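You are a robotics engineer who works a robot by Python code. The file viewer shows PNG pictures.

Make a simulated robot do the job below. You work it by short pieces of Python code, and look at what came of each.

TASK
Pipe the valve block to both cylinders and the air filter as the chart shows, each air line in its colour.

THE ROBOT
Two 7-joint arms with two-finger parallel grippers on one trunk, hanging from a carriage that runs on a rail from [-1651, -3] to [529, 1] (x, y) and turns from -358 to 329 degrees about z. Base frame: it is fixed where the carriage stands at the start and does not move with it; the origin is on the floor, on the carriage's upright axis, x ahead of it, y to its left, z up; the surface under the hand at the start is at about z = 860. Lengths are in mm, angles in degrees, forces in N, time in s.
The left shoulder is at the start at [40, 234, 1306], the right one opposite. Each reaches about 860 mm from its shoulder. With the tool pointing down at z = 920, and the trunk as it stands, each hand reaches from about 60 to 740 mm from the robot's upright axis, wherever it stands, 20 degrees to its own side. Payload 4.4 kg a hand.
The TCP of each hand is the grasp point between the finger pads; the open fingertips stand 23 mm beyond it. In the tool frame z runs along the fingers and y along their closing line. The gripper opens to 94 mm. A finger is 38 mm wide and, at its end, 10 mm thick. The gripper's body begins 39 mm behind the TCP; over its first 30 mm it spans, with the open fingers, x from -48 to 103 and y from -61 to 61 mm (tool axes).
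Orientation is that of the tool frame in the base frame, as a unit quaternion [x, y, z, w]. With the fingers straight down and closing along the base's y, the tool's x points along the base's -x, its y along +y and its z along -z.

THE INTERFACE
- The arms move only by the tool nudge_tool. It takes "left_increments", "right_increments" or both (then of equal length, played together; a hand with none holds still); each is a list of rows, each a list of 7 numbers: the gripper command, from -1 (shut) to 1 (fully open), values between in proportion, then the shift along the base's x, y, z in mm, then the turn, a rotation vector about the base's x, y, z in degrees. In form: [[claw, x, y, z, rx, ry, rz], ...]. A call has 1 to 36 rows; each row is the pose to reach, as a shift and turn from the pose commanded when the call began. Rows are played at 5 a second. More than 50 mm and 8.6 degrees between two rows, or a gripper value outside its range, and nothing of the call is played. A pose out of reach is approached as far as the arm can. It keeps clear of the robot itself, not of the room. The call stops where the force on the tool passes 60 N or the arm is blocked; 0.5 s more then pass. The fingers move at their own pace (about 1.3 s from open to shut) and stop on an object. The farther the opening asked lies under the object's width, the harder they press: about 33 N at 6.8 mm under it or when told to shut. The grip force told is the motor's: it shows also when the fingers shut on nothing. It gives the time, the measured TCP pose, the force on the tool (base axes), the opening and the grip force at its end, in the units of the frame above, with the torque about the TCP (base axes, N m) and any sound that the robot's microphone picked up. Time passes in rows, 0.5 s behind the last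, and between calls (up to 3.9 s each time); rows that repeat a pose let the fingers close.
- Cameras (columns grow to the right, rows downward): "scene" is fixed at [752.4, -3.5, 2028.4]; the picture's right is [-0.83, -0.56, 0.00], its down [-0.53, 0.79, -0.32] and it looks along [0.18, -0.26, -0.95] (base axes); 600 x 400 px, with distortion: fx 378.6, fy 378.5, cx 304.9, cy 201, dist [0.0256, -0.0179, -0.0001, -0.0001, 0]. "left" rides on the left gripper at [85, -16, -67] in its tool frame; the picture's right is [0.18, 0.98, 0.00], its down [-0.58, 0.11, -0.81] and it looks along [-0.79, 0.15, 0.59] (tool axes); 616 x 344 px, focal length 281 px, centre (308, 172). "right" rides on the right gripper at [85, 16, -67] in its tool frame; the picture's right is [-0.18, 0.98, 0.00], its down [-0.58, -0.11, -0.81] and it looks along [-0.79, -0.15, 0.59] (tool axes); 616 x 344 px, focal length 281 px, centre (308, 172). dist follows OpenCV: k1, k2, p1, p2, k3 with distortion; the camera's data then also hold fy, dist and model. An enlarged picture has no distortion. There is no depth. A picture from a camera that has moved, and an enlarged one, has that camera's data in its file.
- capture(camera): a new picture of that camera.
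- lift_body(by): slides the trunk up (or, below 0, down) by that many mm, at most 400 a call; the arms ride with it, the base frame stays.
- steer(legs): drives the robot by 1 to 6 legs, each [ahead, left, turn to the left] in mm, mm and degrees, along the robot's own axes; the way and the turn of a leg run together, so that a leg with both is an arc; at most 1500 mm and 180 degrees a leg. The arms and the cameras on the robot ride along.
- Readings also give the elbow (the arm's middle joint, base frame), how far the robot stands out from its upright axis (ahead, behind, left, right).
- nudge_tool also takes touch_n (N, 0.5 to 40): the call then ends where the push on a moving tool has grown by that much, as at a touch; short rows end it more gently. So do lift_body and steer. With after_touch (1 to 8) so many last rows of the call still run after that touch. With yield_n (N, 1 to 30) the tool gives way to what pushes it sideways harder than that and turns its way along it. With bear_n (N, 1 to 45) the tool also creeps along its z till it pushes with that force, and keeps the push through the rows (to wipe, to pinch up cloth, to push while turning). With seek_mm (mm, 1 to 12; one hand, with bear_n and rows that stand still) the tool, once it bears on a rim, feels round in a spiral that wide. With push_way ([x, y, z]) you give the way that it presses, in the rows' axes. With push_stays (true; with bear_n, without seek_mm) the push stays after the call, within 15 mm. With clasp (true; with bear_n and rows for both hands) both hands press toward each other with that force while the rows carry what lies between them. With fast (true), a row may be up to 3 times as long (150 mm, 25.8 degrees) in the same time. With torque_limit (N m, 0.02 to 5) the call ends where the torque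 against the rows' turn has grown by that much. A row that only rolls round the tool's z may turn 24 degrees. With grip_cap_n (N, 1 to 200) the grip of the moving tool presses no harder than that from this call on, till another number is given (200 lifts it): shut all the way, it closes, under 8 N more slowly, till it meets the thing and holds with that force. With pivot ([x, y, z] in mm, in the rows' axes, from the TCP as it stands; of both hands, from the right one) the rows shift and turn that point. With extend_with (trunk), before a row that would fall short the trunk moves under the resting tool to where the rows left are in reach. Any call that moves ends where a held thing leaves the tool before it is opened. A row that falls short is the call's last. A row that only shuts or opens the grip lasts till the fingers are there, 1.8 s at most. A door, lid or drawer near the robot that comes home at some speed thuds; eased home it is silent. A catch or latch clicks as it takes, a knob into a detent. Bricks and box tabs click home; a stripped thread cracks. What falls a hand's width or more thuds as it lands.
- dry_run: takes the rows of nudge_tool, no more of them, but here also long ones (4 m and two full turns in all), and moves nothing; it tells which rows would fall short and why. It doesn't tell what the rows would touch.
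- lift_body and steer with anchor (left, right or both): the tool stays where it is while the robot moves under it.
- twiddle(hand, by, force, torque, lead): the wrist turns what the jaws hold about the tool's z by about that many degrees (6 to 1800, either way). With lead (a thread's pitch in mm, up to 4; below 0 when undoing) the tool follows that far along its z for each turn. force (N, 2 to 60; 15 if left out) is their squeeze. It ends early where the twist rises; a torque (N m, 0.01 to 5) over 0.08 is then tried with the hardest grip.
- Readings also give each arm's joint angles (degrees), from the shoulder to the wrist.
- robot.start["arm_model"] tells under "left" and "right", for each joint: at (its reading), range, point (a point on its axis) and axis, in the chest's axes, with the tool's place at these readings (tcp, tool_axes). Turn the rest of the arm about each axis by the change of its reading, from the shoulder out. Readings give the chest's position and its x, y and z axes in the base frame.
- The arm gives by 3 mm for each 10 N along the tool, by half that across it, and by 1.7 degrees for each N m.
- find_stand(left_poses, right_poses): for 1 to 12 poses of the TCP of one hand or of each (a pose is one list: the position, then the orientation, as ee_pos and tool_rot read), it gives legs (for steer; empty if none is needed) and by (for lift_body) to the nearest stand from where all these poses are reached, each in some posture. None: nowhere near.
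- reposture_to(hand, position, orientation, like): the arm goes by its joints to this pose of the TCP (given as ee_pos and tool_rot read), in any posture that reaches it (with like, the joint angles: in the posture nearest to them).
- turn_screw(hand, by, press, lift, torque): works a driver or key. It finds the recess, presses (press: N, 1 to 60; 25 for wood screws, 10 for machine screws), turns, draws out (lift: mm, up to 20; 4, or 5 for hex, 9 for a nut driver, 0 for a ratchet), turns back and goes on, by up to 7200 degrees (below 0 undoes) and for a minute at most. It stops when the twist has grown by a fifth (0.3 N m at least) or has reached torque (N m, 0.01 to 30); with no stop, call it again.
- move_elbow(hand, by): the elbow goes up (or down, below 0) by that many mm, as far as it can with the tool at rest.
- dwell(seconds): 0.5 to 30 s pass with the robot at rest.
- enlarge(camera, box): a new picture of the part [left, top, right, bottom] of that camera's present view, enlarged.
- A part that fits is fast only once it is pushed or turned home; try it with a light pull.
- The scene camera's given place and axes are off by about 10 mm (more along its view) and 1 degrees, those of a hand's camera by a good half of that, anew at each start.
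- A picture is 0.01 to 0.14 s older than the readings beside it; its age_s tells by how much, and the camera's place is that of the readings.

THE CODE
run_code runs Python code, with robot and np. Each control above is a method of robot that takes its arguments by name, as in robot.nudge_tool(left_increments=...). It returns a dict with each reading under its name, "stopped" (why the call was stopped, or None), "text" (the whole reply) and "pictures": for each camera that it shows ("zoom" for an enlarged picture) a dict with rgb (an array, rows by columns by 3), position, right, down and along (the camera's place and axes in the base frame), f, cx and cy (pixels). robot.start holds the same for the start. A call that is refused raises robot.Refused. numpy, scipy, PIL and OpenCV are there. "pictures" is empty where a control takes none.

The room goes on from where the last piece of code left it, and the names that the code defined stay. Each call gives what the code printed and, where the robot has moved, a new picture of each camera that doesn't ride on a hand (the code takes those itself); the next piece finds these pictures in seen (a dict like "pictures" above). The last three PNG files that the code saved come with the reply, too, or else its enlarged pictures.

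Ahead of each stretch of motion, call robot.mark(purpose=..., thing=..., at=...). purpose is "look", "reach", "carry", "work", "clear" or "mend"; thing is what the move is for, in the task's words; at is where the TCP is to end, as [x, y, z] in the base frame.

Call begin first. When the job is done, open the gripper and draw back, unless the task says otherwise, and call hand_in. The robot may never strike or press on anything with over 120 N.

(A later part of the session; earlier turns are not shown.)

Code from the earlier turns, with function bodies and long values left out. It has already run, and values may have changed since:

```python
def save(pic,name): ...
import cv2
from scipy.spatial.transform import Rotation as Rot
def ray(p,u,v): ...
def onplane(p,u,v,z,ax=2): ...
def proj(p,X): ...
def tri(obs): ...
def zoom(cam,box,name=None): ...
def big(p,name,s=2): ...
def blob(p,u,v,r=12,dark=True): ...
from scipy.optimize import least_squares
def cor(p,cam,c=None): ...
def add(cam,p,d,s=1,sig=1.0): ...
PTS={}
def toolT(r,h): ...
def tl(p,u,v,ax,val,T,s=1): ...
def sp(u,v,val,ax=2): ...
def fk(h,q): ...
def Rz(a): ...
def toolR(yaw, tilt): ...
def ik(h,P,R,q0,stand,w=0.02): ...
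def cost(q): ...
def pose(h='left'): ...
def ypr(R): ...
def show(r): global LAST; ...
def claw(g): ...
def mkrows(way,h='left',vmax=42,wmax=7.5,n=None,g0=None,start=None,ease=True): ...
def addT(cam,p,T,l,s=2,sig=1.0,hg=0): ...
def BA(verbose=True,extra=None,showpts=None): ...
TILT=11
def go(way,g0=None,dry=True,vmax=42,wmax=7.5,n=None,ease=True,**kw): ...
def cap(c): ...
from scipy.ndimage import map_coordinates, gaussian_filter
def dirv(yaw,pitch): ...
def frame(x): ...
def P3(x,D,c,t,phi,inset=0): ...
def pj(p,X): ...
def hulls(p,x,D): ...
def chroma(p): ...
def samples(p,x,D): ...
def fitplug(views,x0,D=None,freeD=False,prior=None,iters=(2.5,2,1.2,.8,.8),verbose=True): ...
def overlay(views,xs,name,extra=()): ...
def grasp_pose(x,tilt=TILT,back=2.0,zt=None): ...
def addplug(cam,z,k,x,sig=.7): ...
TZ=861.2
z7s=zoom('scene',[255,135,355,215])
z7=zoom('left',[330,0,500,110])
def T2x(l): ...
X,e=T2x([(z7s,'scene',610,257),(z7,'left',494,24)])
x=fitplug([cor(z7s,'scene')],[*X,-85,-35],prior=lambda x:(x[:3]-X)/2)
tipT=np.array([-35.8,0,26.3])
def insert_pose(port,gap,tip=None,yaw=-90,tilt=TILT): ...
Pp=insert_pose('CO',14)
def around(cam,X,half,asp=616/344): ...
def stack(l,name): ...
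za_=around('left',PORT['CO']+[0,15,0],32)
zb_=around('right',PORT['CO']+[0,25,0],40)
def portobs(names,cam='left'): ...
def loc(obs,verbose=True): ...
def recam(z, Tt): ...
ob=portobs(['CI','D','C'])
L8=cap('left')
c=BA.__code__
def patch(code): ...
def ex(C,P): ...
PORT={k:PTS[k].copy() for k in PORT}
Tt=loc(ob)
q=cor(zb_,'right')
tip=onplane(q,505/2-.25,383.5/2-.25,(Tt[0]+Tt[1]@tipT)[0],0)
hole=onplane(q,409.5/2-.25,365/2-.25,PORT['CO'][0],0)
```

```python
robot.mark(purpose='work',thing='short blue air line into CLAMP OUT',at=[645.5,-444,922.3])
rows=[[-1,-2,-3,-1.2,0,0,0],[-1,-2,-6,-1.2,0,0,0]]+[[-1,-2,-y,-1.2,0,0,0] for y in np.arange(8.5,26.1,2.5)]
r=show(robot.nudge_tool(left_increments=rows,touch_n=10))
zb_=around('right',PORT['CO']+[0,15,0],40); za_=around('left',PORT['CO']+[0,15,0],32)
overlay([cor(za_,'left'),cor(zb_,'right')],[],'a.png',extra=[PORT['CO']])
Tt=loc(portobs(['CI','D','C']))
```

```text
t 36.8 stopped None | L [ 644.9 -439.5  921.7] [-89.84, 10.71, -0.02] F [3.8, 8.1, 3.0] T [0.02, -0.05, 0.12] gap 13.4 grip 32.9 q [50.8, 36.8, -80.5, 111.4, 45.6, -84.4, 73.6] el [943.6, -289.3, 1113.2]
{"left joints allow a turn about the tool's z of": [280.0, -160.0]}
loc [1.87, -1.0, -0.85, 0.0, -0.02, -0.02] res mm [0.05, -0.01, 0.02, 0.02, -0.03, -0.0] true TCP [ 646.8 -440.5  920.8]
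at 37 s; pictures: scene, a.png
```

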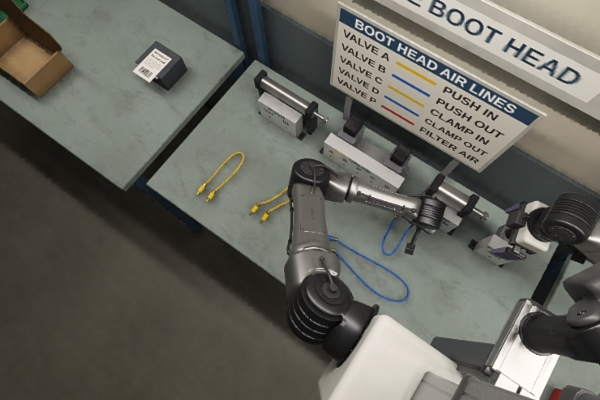

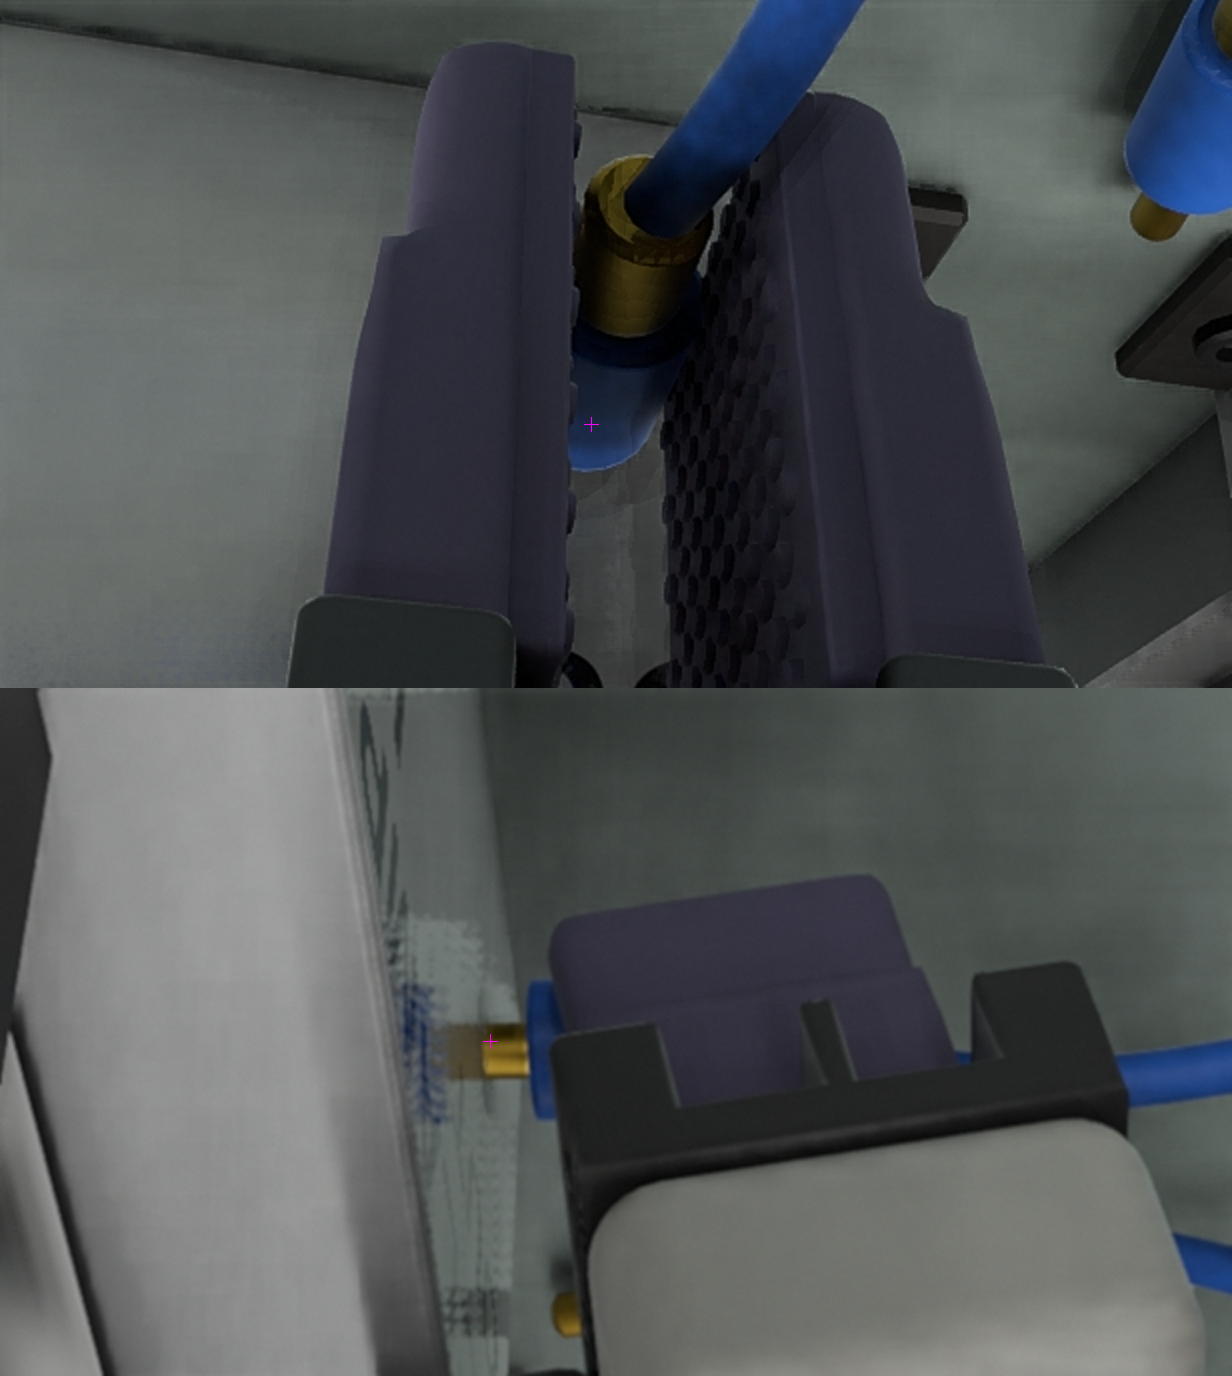

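```python
r=show(robot.nudge_tool(left_increments=[[-1,.5,0,.6,0,0,0]]*5,bear_n=20,push_way=[0,-1,0])); print(r['text'])
zb_=around('right',PORT['CO']+[0,15,0],40); za_=around('left',PORT['CO']+[0,15,0],32)
overlay([cor(za_,'left'),cor(zb_,'right')],[],'a.png',extra=[PORT['CO']])
Tt=loc(portobs(['CI','D','C']))
```

```text
t 38.1 stopped None | L [ 644.  -444.1  921.9] [-89.85, 10.31, -0.1] F [3.0, 10.6, 2.1] T [0.1, -0.05, 0.05] gap 13.4 grip 33.1 q [51.2, 36.6, -80.2, 110.4, 46.4, -84.2, 72.7] el [943.6, -292.6, 1114.2]
{"left joints allow a turn about the tool's z of": [280.0, -160.0], 'heard': 'snap'}
t: 38.1
left_ee_pos: [644.0, -444.1, 921.9]
left_tool_rot: [0.703, 0.705, -0.064, 0.063]
left_ft_force: [3.0, 10.6, 2.1]
left_mean force: [2.65, 13.21, 2.23]
left_wrist_torque: [0.1, -0.05, 0.05]
left_finger_gap: 13.4
left_gripper_force: 33.1
left_joint angles: [51.2, 36.6, -80.2, 110.4, 46.4, -84.2, 72.7]
left_elbow: [943.6, -292.6, 1114.2]
right_ee_pos: [481.4, -428.4, 1201.8]
right_tool_rot: [-0.088, 0.994, 0.008, 0.07]
right_ft_force: [-0.8, -0.2, 0.1]
right_mean force: [0.21, -0.02, 0.03]
right_wrist_torque: [0.01, -0.01, -0.02]
right_finger_gap: 93.8
right_gripper_force: 0.0
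right_joint angles: [82.5, 24.7, -72.3, 113.6, 91.3, -98.2, -11.9]
right_elbow: [147.7, -390.6, 1272.9]
left joints allow a turn about the tool's z of: [280.0, -160.0]
trunk travel left (down, up): [-446.0, 324.0]
robot x, y, heading: [512.1, -4.1, -89.8]
stands out: [493.0, 94.0, 503.0, 433.0]
chest position: [512.2, 0.7, 1309.7]
chest axes: [[0.0016, -1.0, -0.0015], [1.0, 0.0016, 0.0004], [-0.0004, -0.0015, 1.0]]
heard: snap
loc [2.01, -0.24, -0.47, 0.0, 0.04, 0.03] res mm [0.03, 0.02, 0.05, 0.01, -0.03, -0.03] true TCP [ 646.  -444.3  921.4]
at 38 s; pictures: scene, a.png
```

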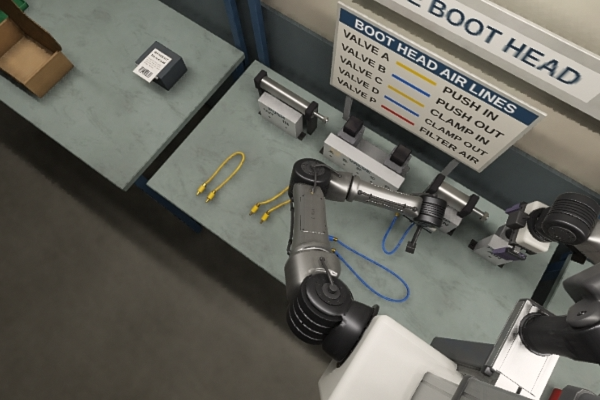

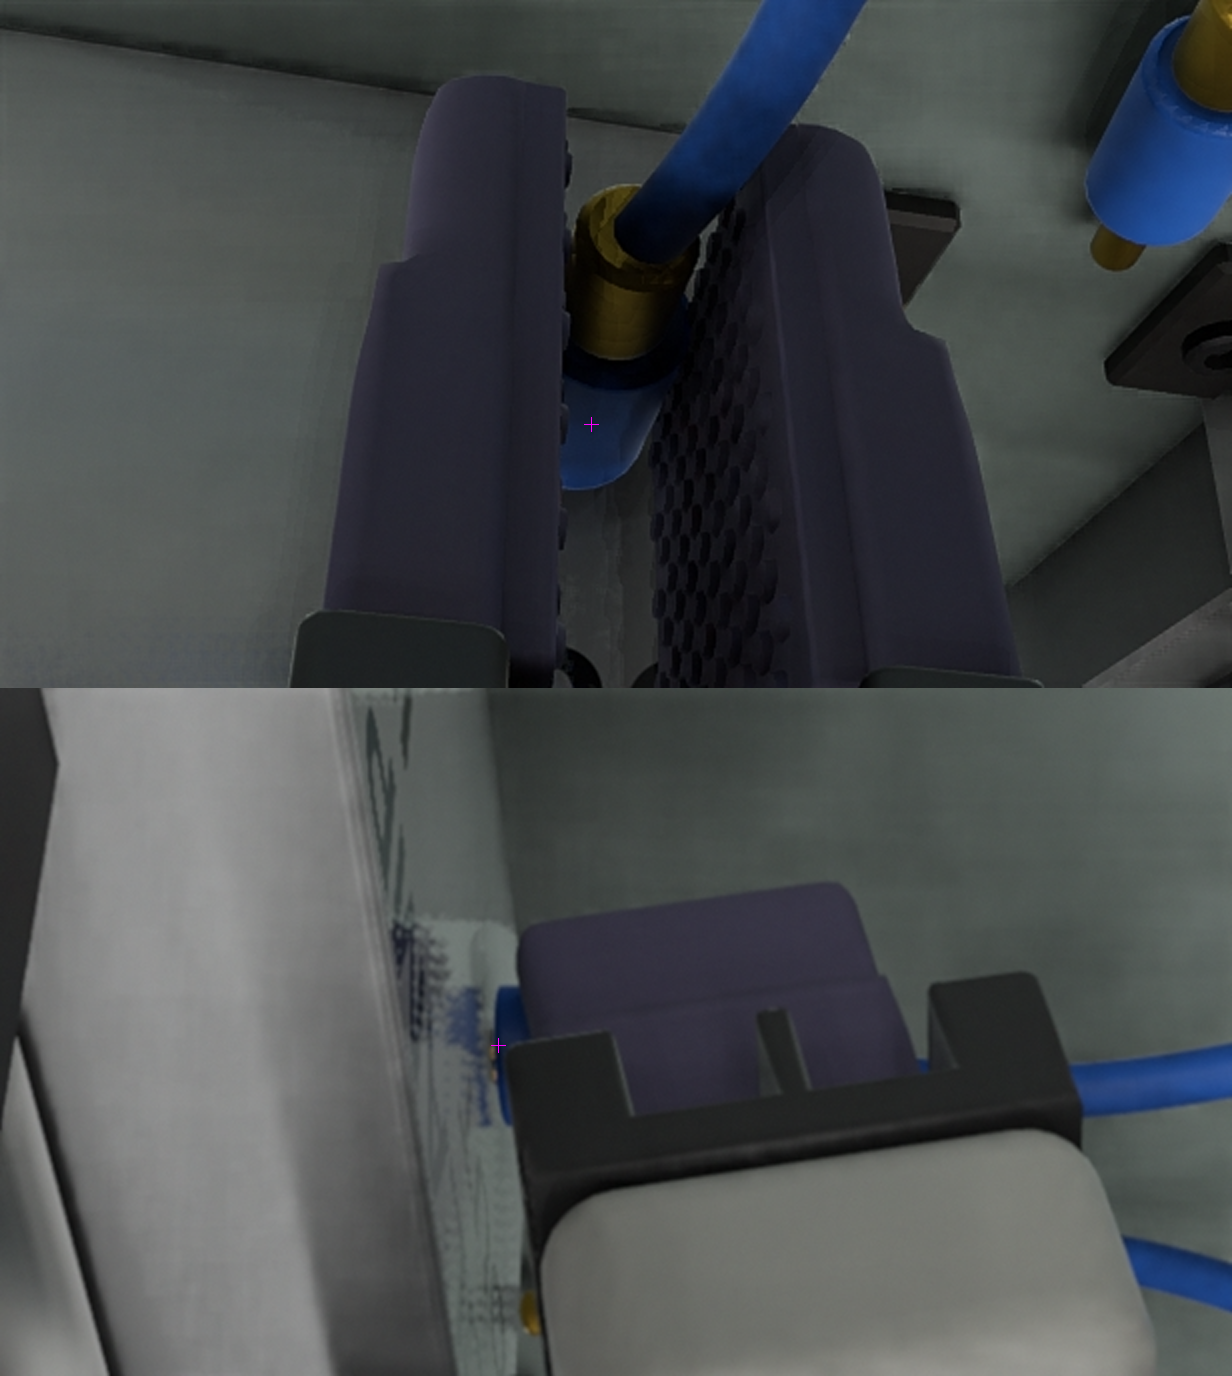

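```python
r=show(robot.nudge_tool(left_increments=[[-1,0,0,0,0,0,0]]*5,bear_n=6,push_way=[0,1,0])); print(r['left_mean force'])
zb_=around('right',PORT['CO']+[0,15,0],40); 
Tt=loc(portobs(['CI','D','C']))
L9=cap('left'); za_=zoom('left',[340,30,520,160])
overlay([cor(za_,'left'),cor(zb_,'right')],[],'a.png',extra=[PORT['CO']]); big(L9,'b.png'); zs=zoom('scene',[360,195,450,270]); big(zs,'c.png')
```

```text
t 39.2 stopped None | L [ 644.  -443.9  921.4] [-89.77, 11.12, -0.1] F [1.6, -6.8, -5.2] T [0.0, -0.01, 0.05] gap 13.4 grip 33.3 q [50.6, 36.8, -80.2, 111.2, 45.1, -84.1, 73.3] el [947.3, -287.8, 1111.3]
{"left joints allow a turn about the tool's z of": [280.0, -160.0]}
[1.4, -2.83, -4.24]
loc [0.79, -0.36, 0.22, -0.0, 0.01, -0.06] res mm [-0.0, -0.0, 0.1, 0.03, -0.09, -0.01] true TCP [ 644.8 -444.3  921.6]
at 39 s; pictures: scene, a.png, b.png, c.png
```

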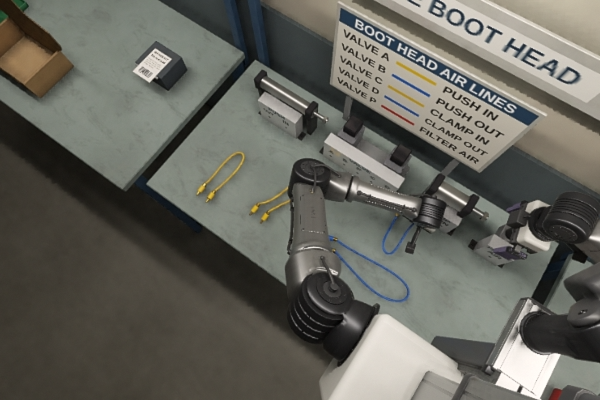

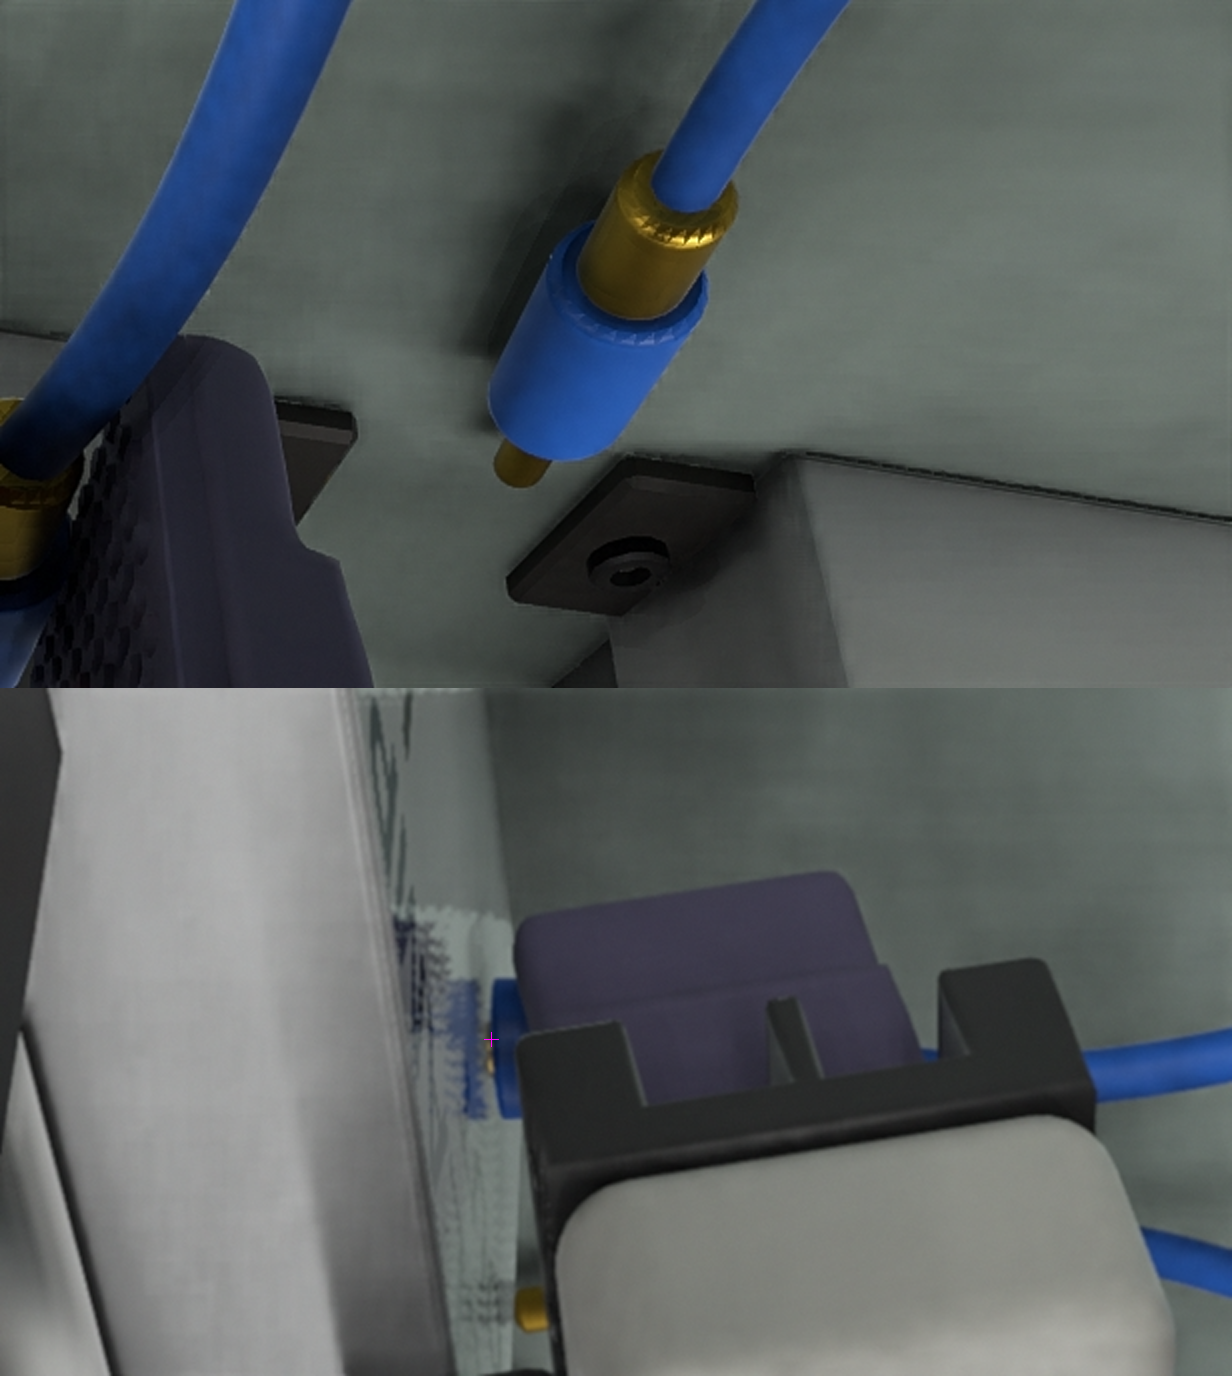

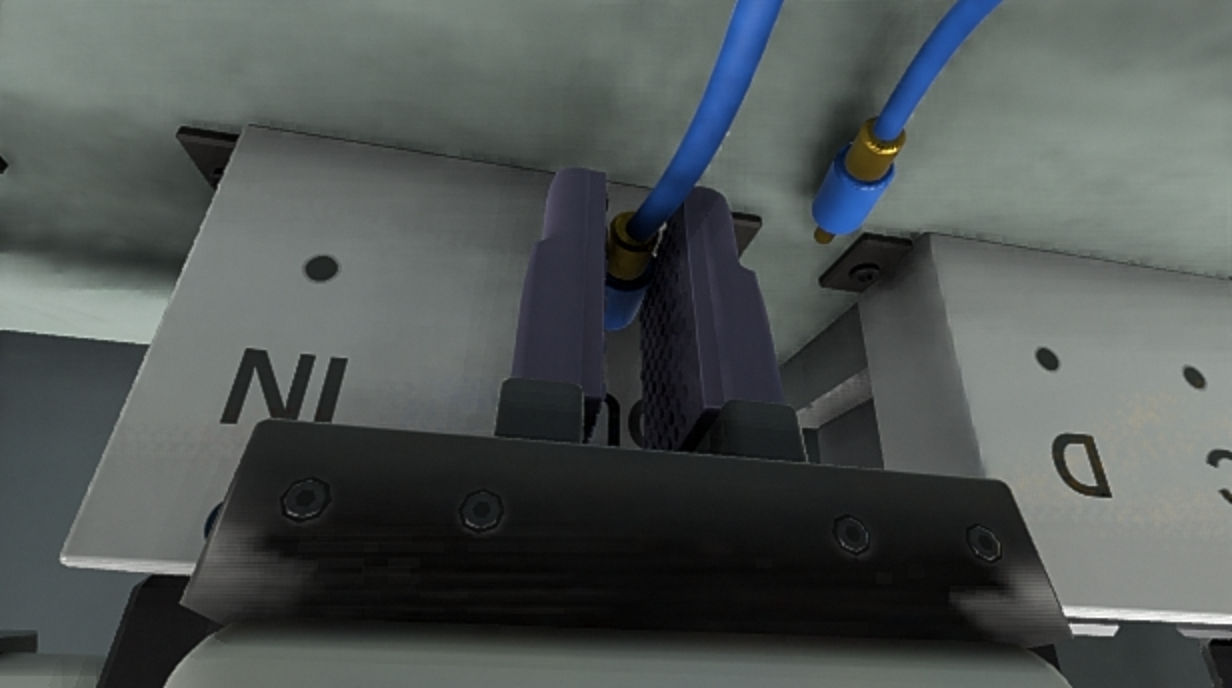

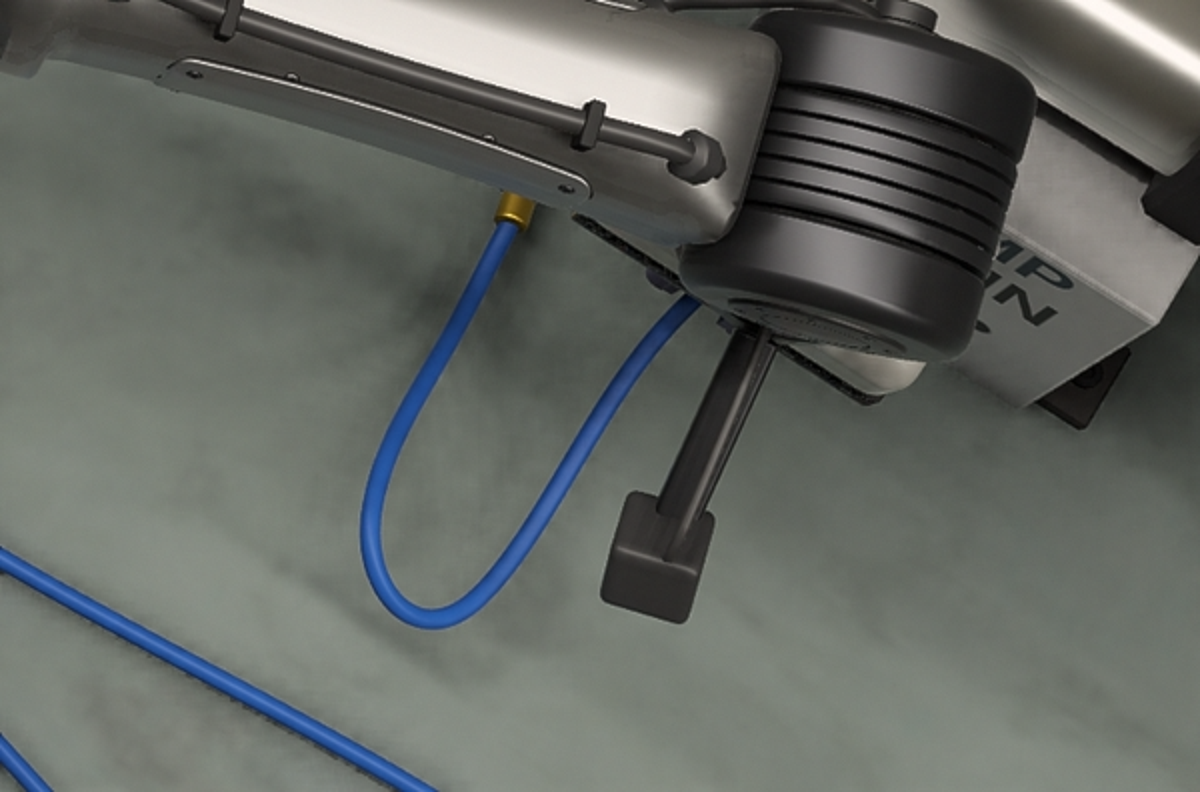

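```python
def guess(q,tip,rear,z=868.7):
    a=onplane(q,tip[0]/2-.25,tip[1]/2-.25,z); b=onplane(q,rear[0]/2-.25,rear[1]/2-.25,z)
    print('len',np.linalg.norm(a-b).round(1)); return np.array([*a,np.degrees(np.arctan2(*(a-b)[1::-1])),0])
def ontable(x):
    p=np.radians(x[4]); zc=x[2]-np.sin(p)*24.5
    return [(zc-(TZ+7.4*np.cos(p)+10.5*abs(np.sin(p))))/.4]
ql=recam(za_,Tt); x0=guess(ql,(518,466),(682,195)); print(x0)
x=fitplug([ql],x0,prior=ontable,iters=(4,3,2,1.2,.8,.8))
qs=cor(zs,'scene'); overlay([ql,cor(zb_,'right'),qs],[x],'a.png')
```

```text
len 40.7
[ 709.8 -472.   868.7  -80.9    0. ]
plug [ 711.  -474.   867.4  -76.9   -5.8] n [33] rms 0.59 sleeve z 869.9
at 39 s; pictures: none, as the robot has not moved
```

View /workdir/runs/start0/a.png

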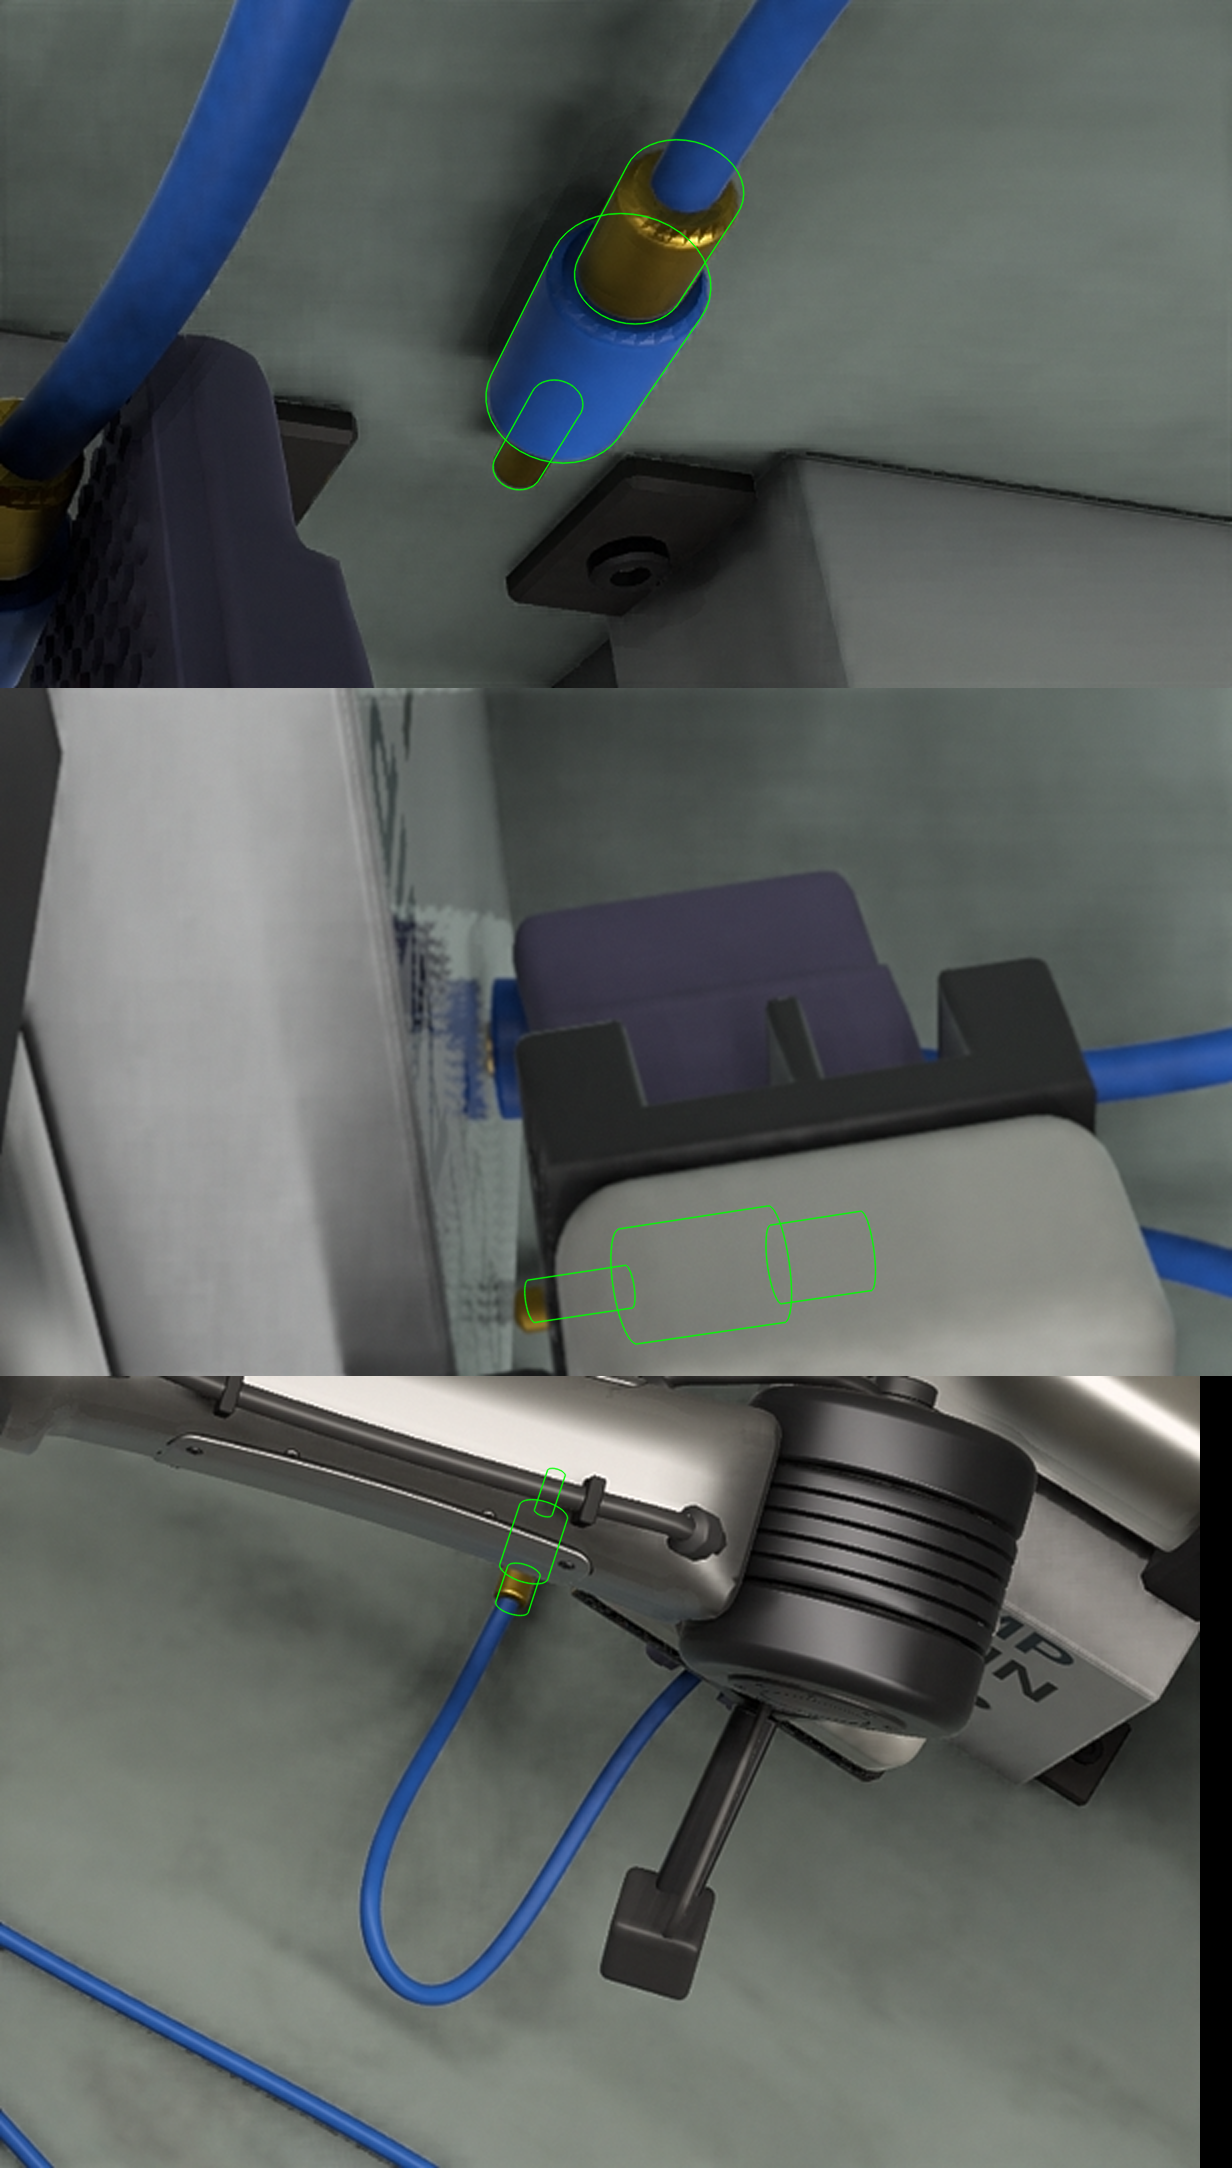

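```python
tipT0=np.array([-36.6,0,27.0])
def grasp2(x,yaw=None,rel=TILT):
    yaw=x[3] if yaw is None else yaw; tilt=rel+(x[4] if x[4]<0 else x[4]*.5); th=np.radians(tilt-x[4])
    # sleeve's middle: 2.7 mm of shoulder ahead of the fingers, axis at the pads' edge
    mid=x[:3]-dirv(x[3],x[4])*24.5
    zc=22.0; xc=-((19*np.cos(th)+22.5*np.sin(th)+3-10.5)-zc*np.sin(th))/np.cos(th)
    P=mid-toolR(yaw,tilt)@[xc,0,zc]; t=np.radians(tilt); P[2]=max(P[2],TZ+0.7+22.7*np.cos(t)+18*abs(np.sin(t)))
    return P,yaw,tilt
def release(way,gap=30,**kw):
    rows=[[claw(gap),0,0,0,0,0,0]]+mkrows(way,g0=gap,**kw)
    d=robot.dry_run(left_increments=rows)
    if 'every row is in reach' not in d['text']: print('DRY',d['text']); return None
    return show(robot.nudge_tool(left_increments=rows))
xb2=x.copy(); G,yw,tl_=grasp2(xb2,-83); print(G,yw,tl_)
Hh=G+[-1,8,42]
robot.mark(purpose='reach',thing='short blue air line, second plug',at=G.tolist())
r=release([((646,-435,948),-90,10,30),((685,-428,948),-85,7,30),(Hh,yw,tl_,30)],vmax=22)
def plugviews(x,half=32,cams=('left','right')):
    c=x[:3]-dirv(x[3],x[4])*24; return [around(cam,c,half if cam=='left' else 40) for cam in cams]
zl,zr=plugviews(xb2); Tt=loc(portobs(['D','C']))
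V=[recam(zl,Tt),cor(zr,'right')]; x=fitplug(V,xb2,iters=(4,3,2,1.2,.8,.8)); overlay(V,[x],'a.png'); big(cap('left'),'b.png')
```

```text
[ 703.8 -437.   890.7] -83 5.153107440160729
t 42.5 stopped None | L [ 703.2 -424.5  935. ] [-83.43, 5.2, 0.03] F [-0.4, 0.5, 0.0] T [-0.01, -0.02, -0.02] gap 29.5 grip 0.1 q [49.1, 45.1, -76.2, 115.1, 52.7, -85.7, 74.1] el [990.5, -262.4, 1129.4]
{"left joints allow a turn about the tool's z of": [270.0, -130.0]}
loc [-3.25, 3.92, 0.81, 0.02, -0.48, -0.02] res mm [-0.48, -1.0, 0.43, 0.96] true TCP [ 699.9 -420.6  935.8]
plug [ 709.  -474.8  871.6  -75.5   -6.5] n [9, 43] rms 1.38 sleeve z 874.4
at 42 s; pictures: scene, a.png, b.png
```

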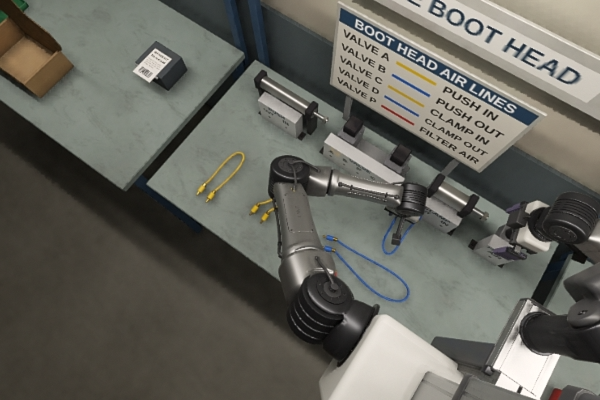

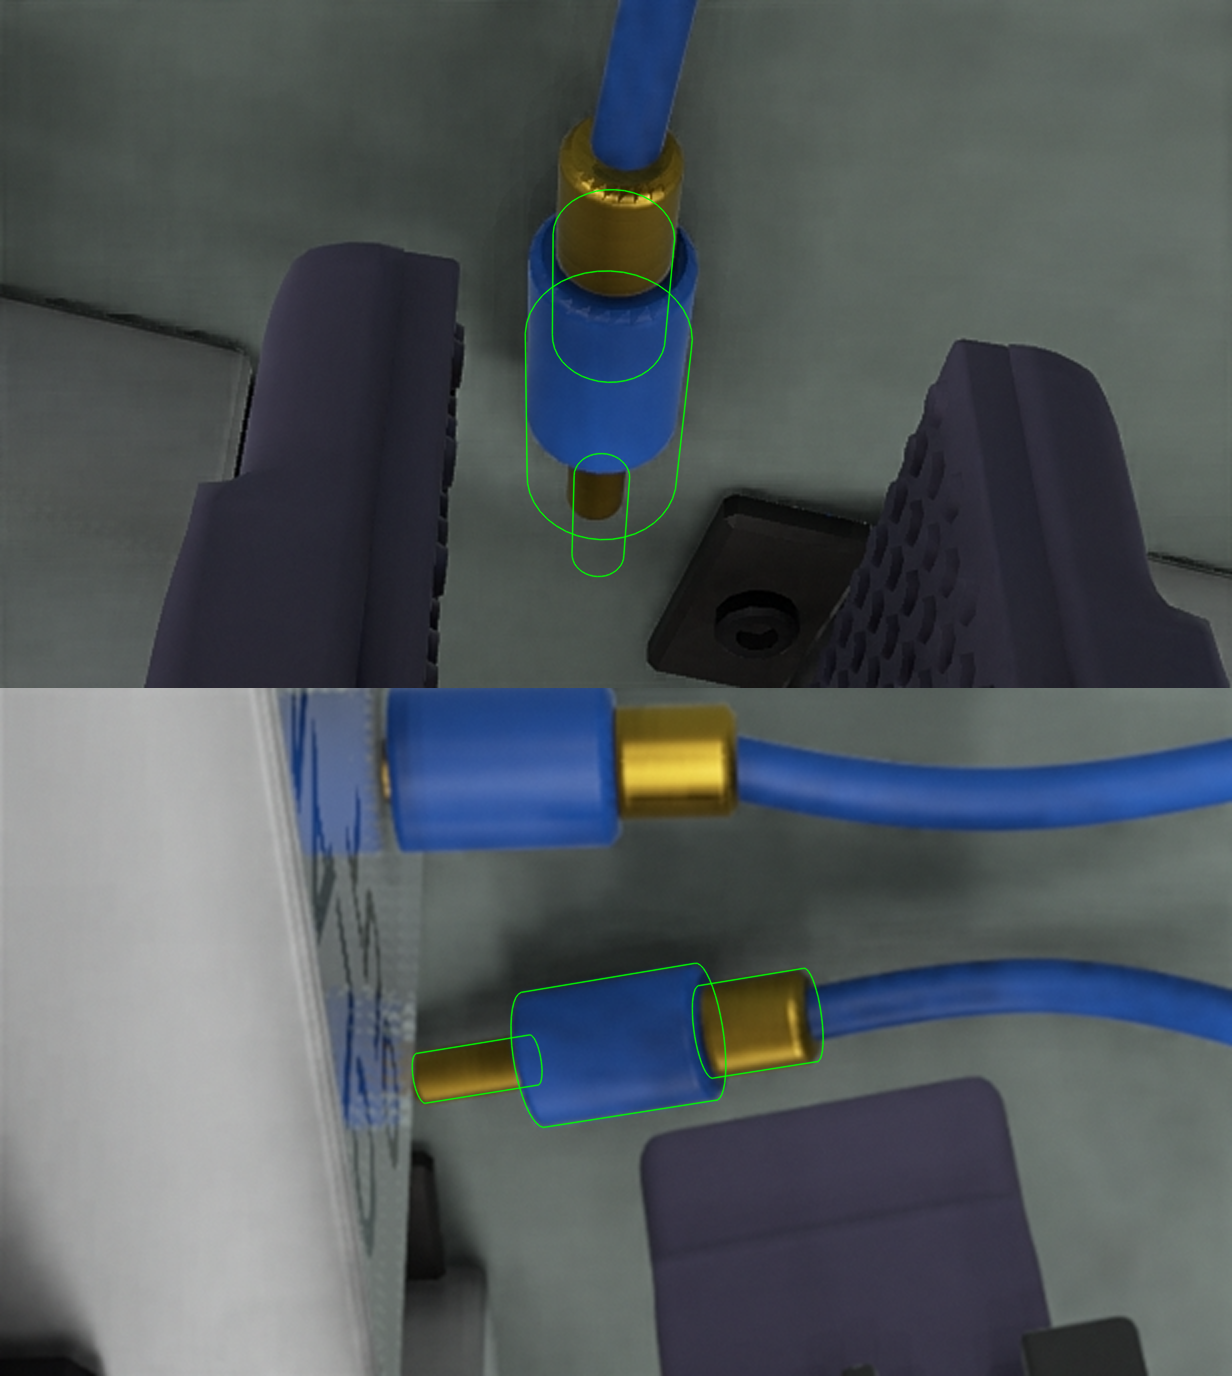

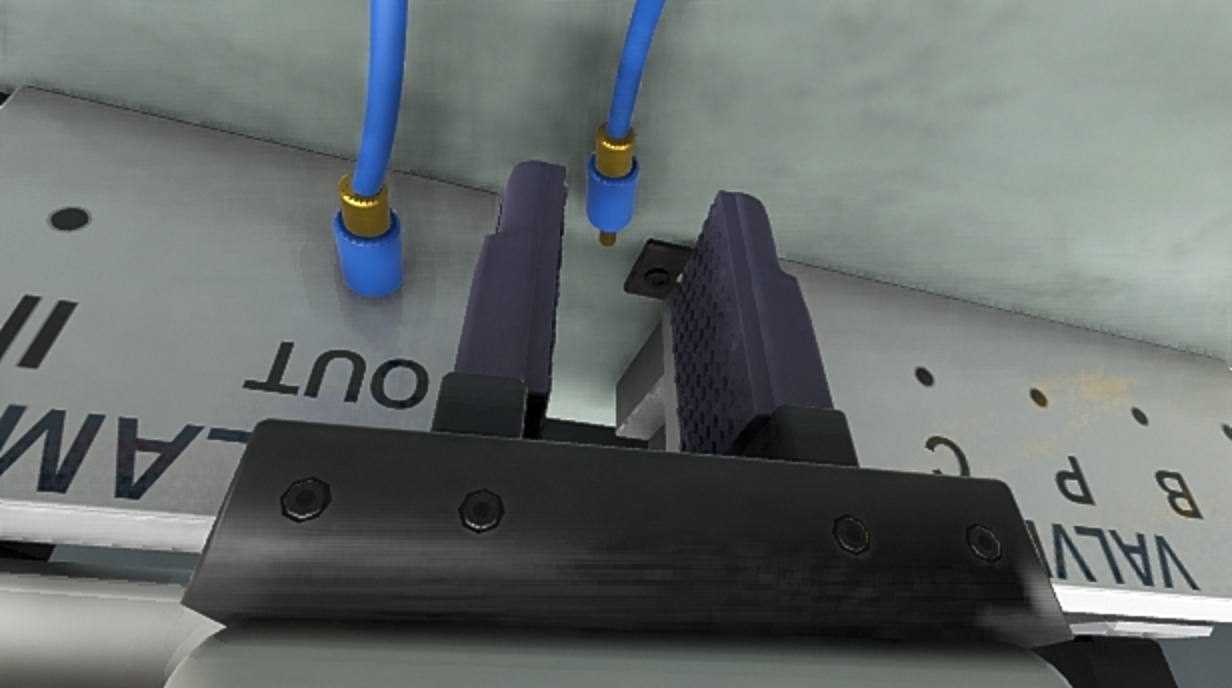

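```python
USED={'CO'}
def portobs(names=None,cam='left'):
    out=[]; full=cor(cap(cam),cam)
    for k in (names or [k for k in PORT if k not in USED]):
        w=(PORT[k]-full['position'])@full['along']
        if w<30: continue
        u,v=proj(full,PORT[k]); s=full['f']/w; h=max(12*s,29)
        if not(4*s<u<616-4*s and 4*s<v<225) or w>420: continue
        z=zoom(cam,[max(u-h*1.79,0),max(v-h,0),min(u+h*1.79,616),min(v+h,344)]); q=cor(z,cam)
        ph=np.linspace(0,2*np.pi,24,endpoint=False); c=proj(q,PORT[k]); s=q['f']/w
        ring=lambda r:pj(q,PORT[k]+r*np.c_[np.cos(ph),0*ph,np.sin(ph)])-c
        try: u,v=blob(z,*c,int(s*6.5)+2)
        except Exception: continue
        g=z['rgb'].astype(float).mean(2); sm=lambda r:map_coordinates(g,(ring(r)+[u,v]).T[::-1],order=1,mode='nearest')
        i,o=sm(2.3),sm(5.2)
        if i.max()<0.72*o.min() and o.min()>.7*o.max() and np.hypot(u-c[0],v-c[1])<6*s: out.append((k,z,u,v))
    print('ports',[o[0] for o in out]); return out
ob=portobs(); Tt=loc(ob)
V=[recam(zl,Tt),cor(zr,'right')]; x=fitplug(V,xb2,iters=(3,2,1.2,.8,.8)); overlay(V,[x],'a.png')
x1=fitplug(V[:1],x,prior=ontable)
```

```text
ports ['B', 'P', 'C', 'CI']
loc [1.98, -0.76, 0.04, -0.01, 0.01, 0.14] res mm [0.01, 0.01, 0.03, 0.04, -0.03, -0.08, 0.03, 0.05] true TCP [ 705.2 -425.3  935. ]
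plug [ 712.2 -475.2  867.5  -76.5   -5.7] n [33, 43] rms 1.18 sleeve z 869.9 
plug [ 712.1 -475.1  867.5  -76.7   -4.6] n [35] rms 0.61 sleeve z 869.5
at 42 s; pictures: a.png
```

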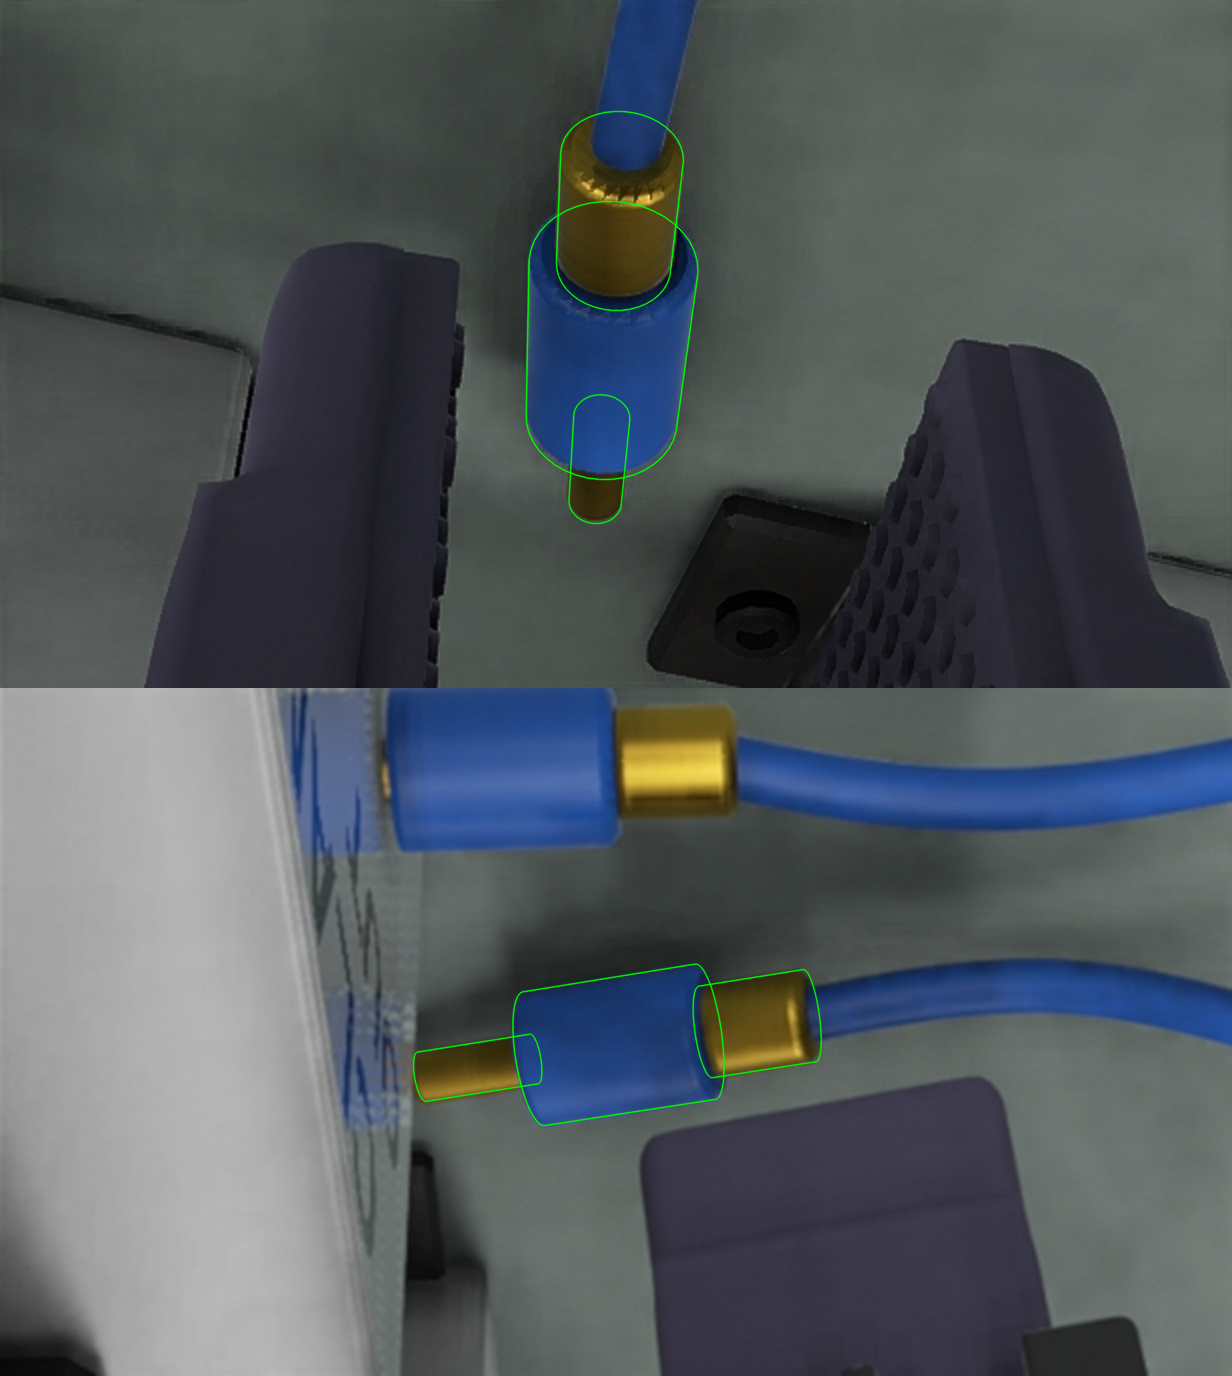

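```python
def go2(way,start,g0=None,dry=True,vmax=42,wmax=7.5,n=None,ease=True,tail=(),**kw):
    rows=mkrows(way,vmax=vmax,wmax=wmax,n=n,g0=g0,ease=ease,start=start)
    for g in tail: rows.append([claw(g)]+rows[-1][1:])
    if dry:
        d=robot.dry_run(left_increments=rows)
        if 'every row is in reach' not in d['text']: print('DRY',d['text']); return None
    return show(robot.nudge_tool(left_increments=rows,**kw))
def shut(): return show(robot.nudge_tool(left_increments=[[-1,0,0,0,0,0,0]]))
xb2=np.array([712.2,-475.2,867.5,-76.5,-5.2]); G,yw,tl_=grasp2(xb2,-83); print(G,yw,tl_)
r=go2([(G+[0,1,15],yw,tl_,30),(G,yw,tl_,28)],Tt,g0=30,vmax=5,touch_n=8)
if r and not r['stopped']:
    shut(); Tt=loc(portobs())
    zl,zr=plugviews(xb2); V=[recam(zl,Tt),cor(zr,'right')]; overlay(V,[xb2],'a.png')
```

```text
[ 704.8 -438.   890.5] -83 5.8
t 45.5 stopped None | L [ 702.4 -437.1  889.8] [-83.01, 5.62, 0.23] F [-0.4, 1.1, -0.8] T [0.02, 0.0, 0.02] gap 28.4 grip 0.1 q [47.2, 42.6, -78.4, 107.8, 49.5, -80.5, 72.1] el [978.9, -259.1, 1114.8]
{"left joints allow a turn about the tool's z of": [270.0, -170.0]}
t 46.5 stopped None | L [ 702.3 -437.2  889.8] [-83.01, 5.62, 0.23] F [0.2, -0.2, 0.2] T [-0.03, -0.01, 0.03] gap 13.5 grip 32.5 q [47.2, 42.6, -78.4, 107.8, 49.5, -80.5, 72.1] el [978.9, -259.1, 1114.8]
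{"left joints allow a turn about the tool's z of": [270.0, -170.0]}
ports []
loc [0.0, 0.0, 0.0, 0.0, 0.0, 0.0] res mm [] true TCP [ 702.3 -437.2  889.8]
at 47 s; pictures: scene, a.png
```

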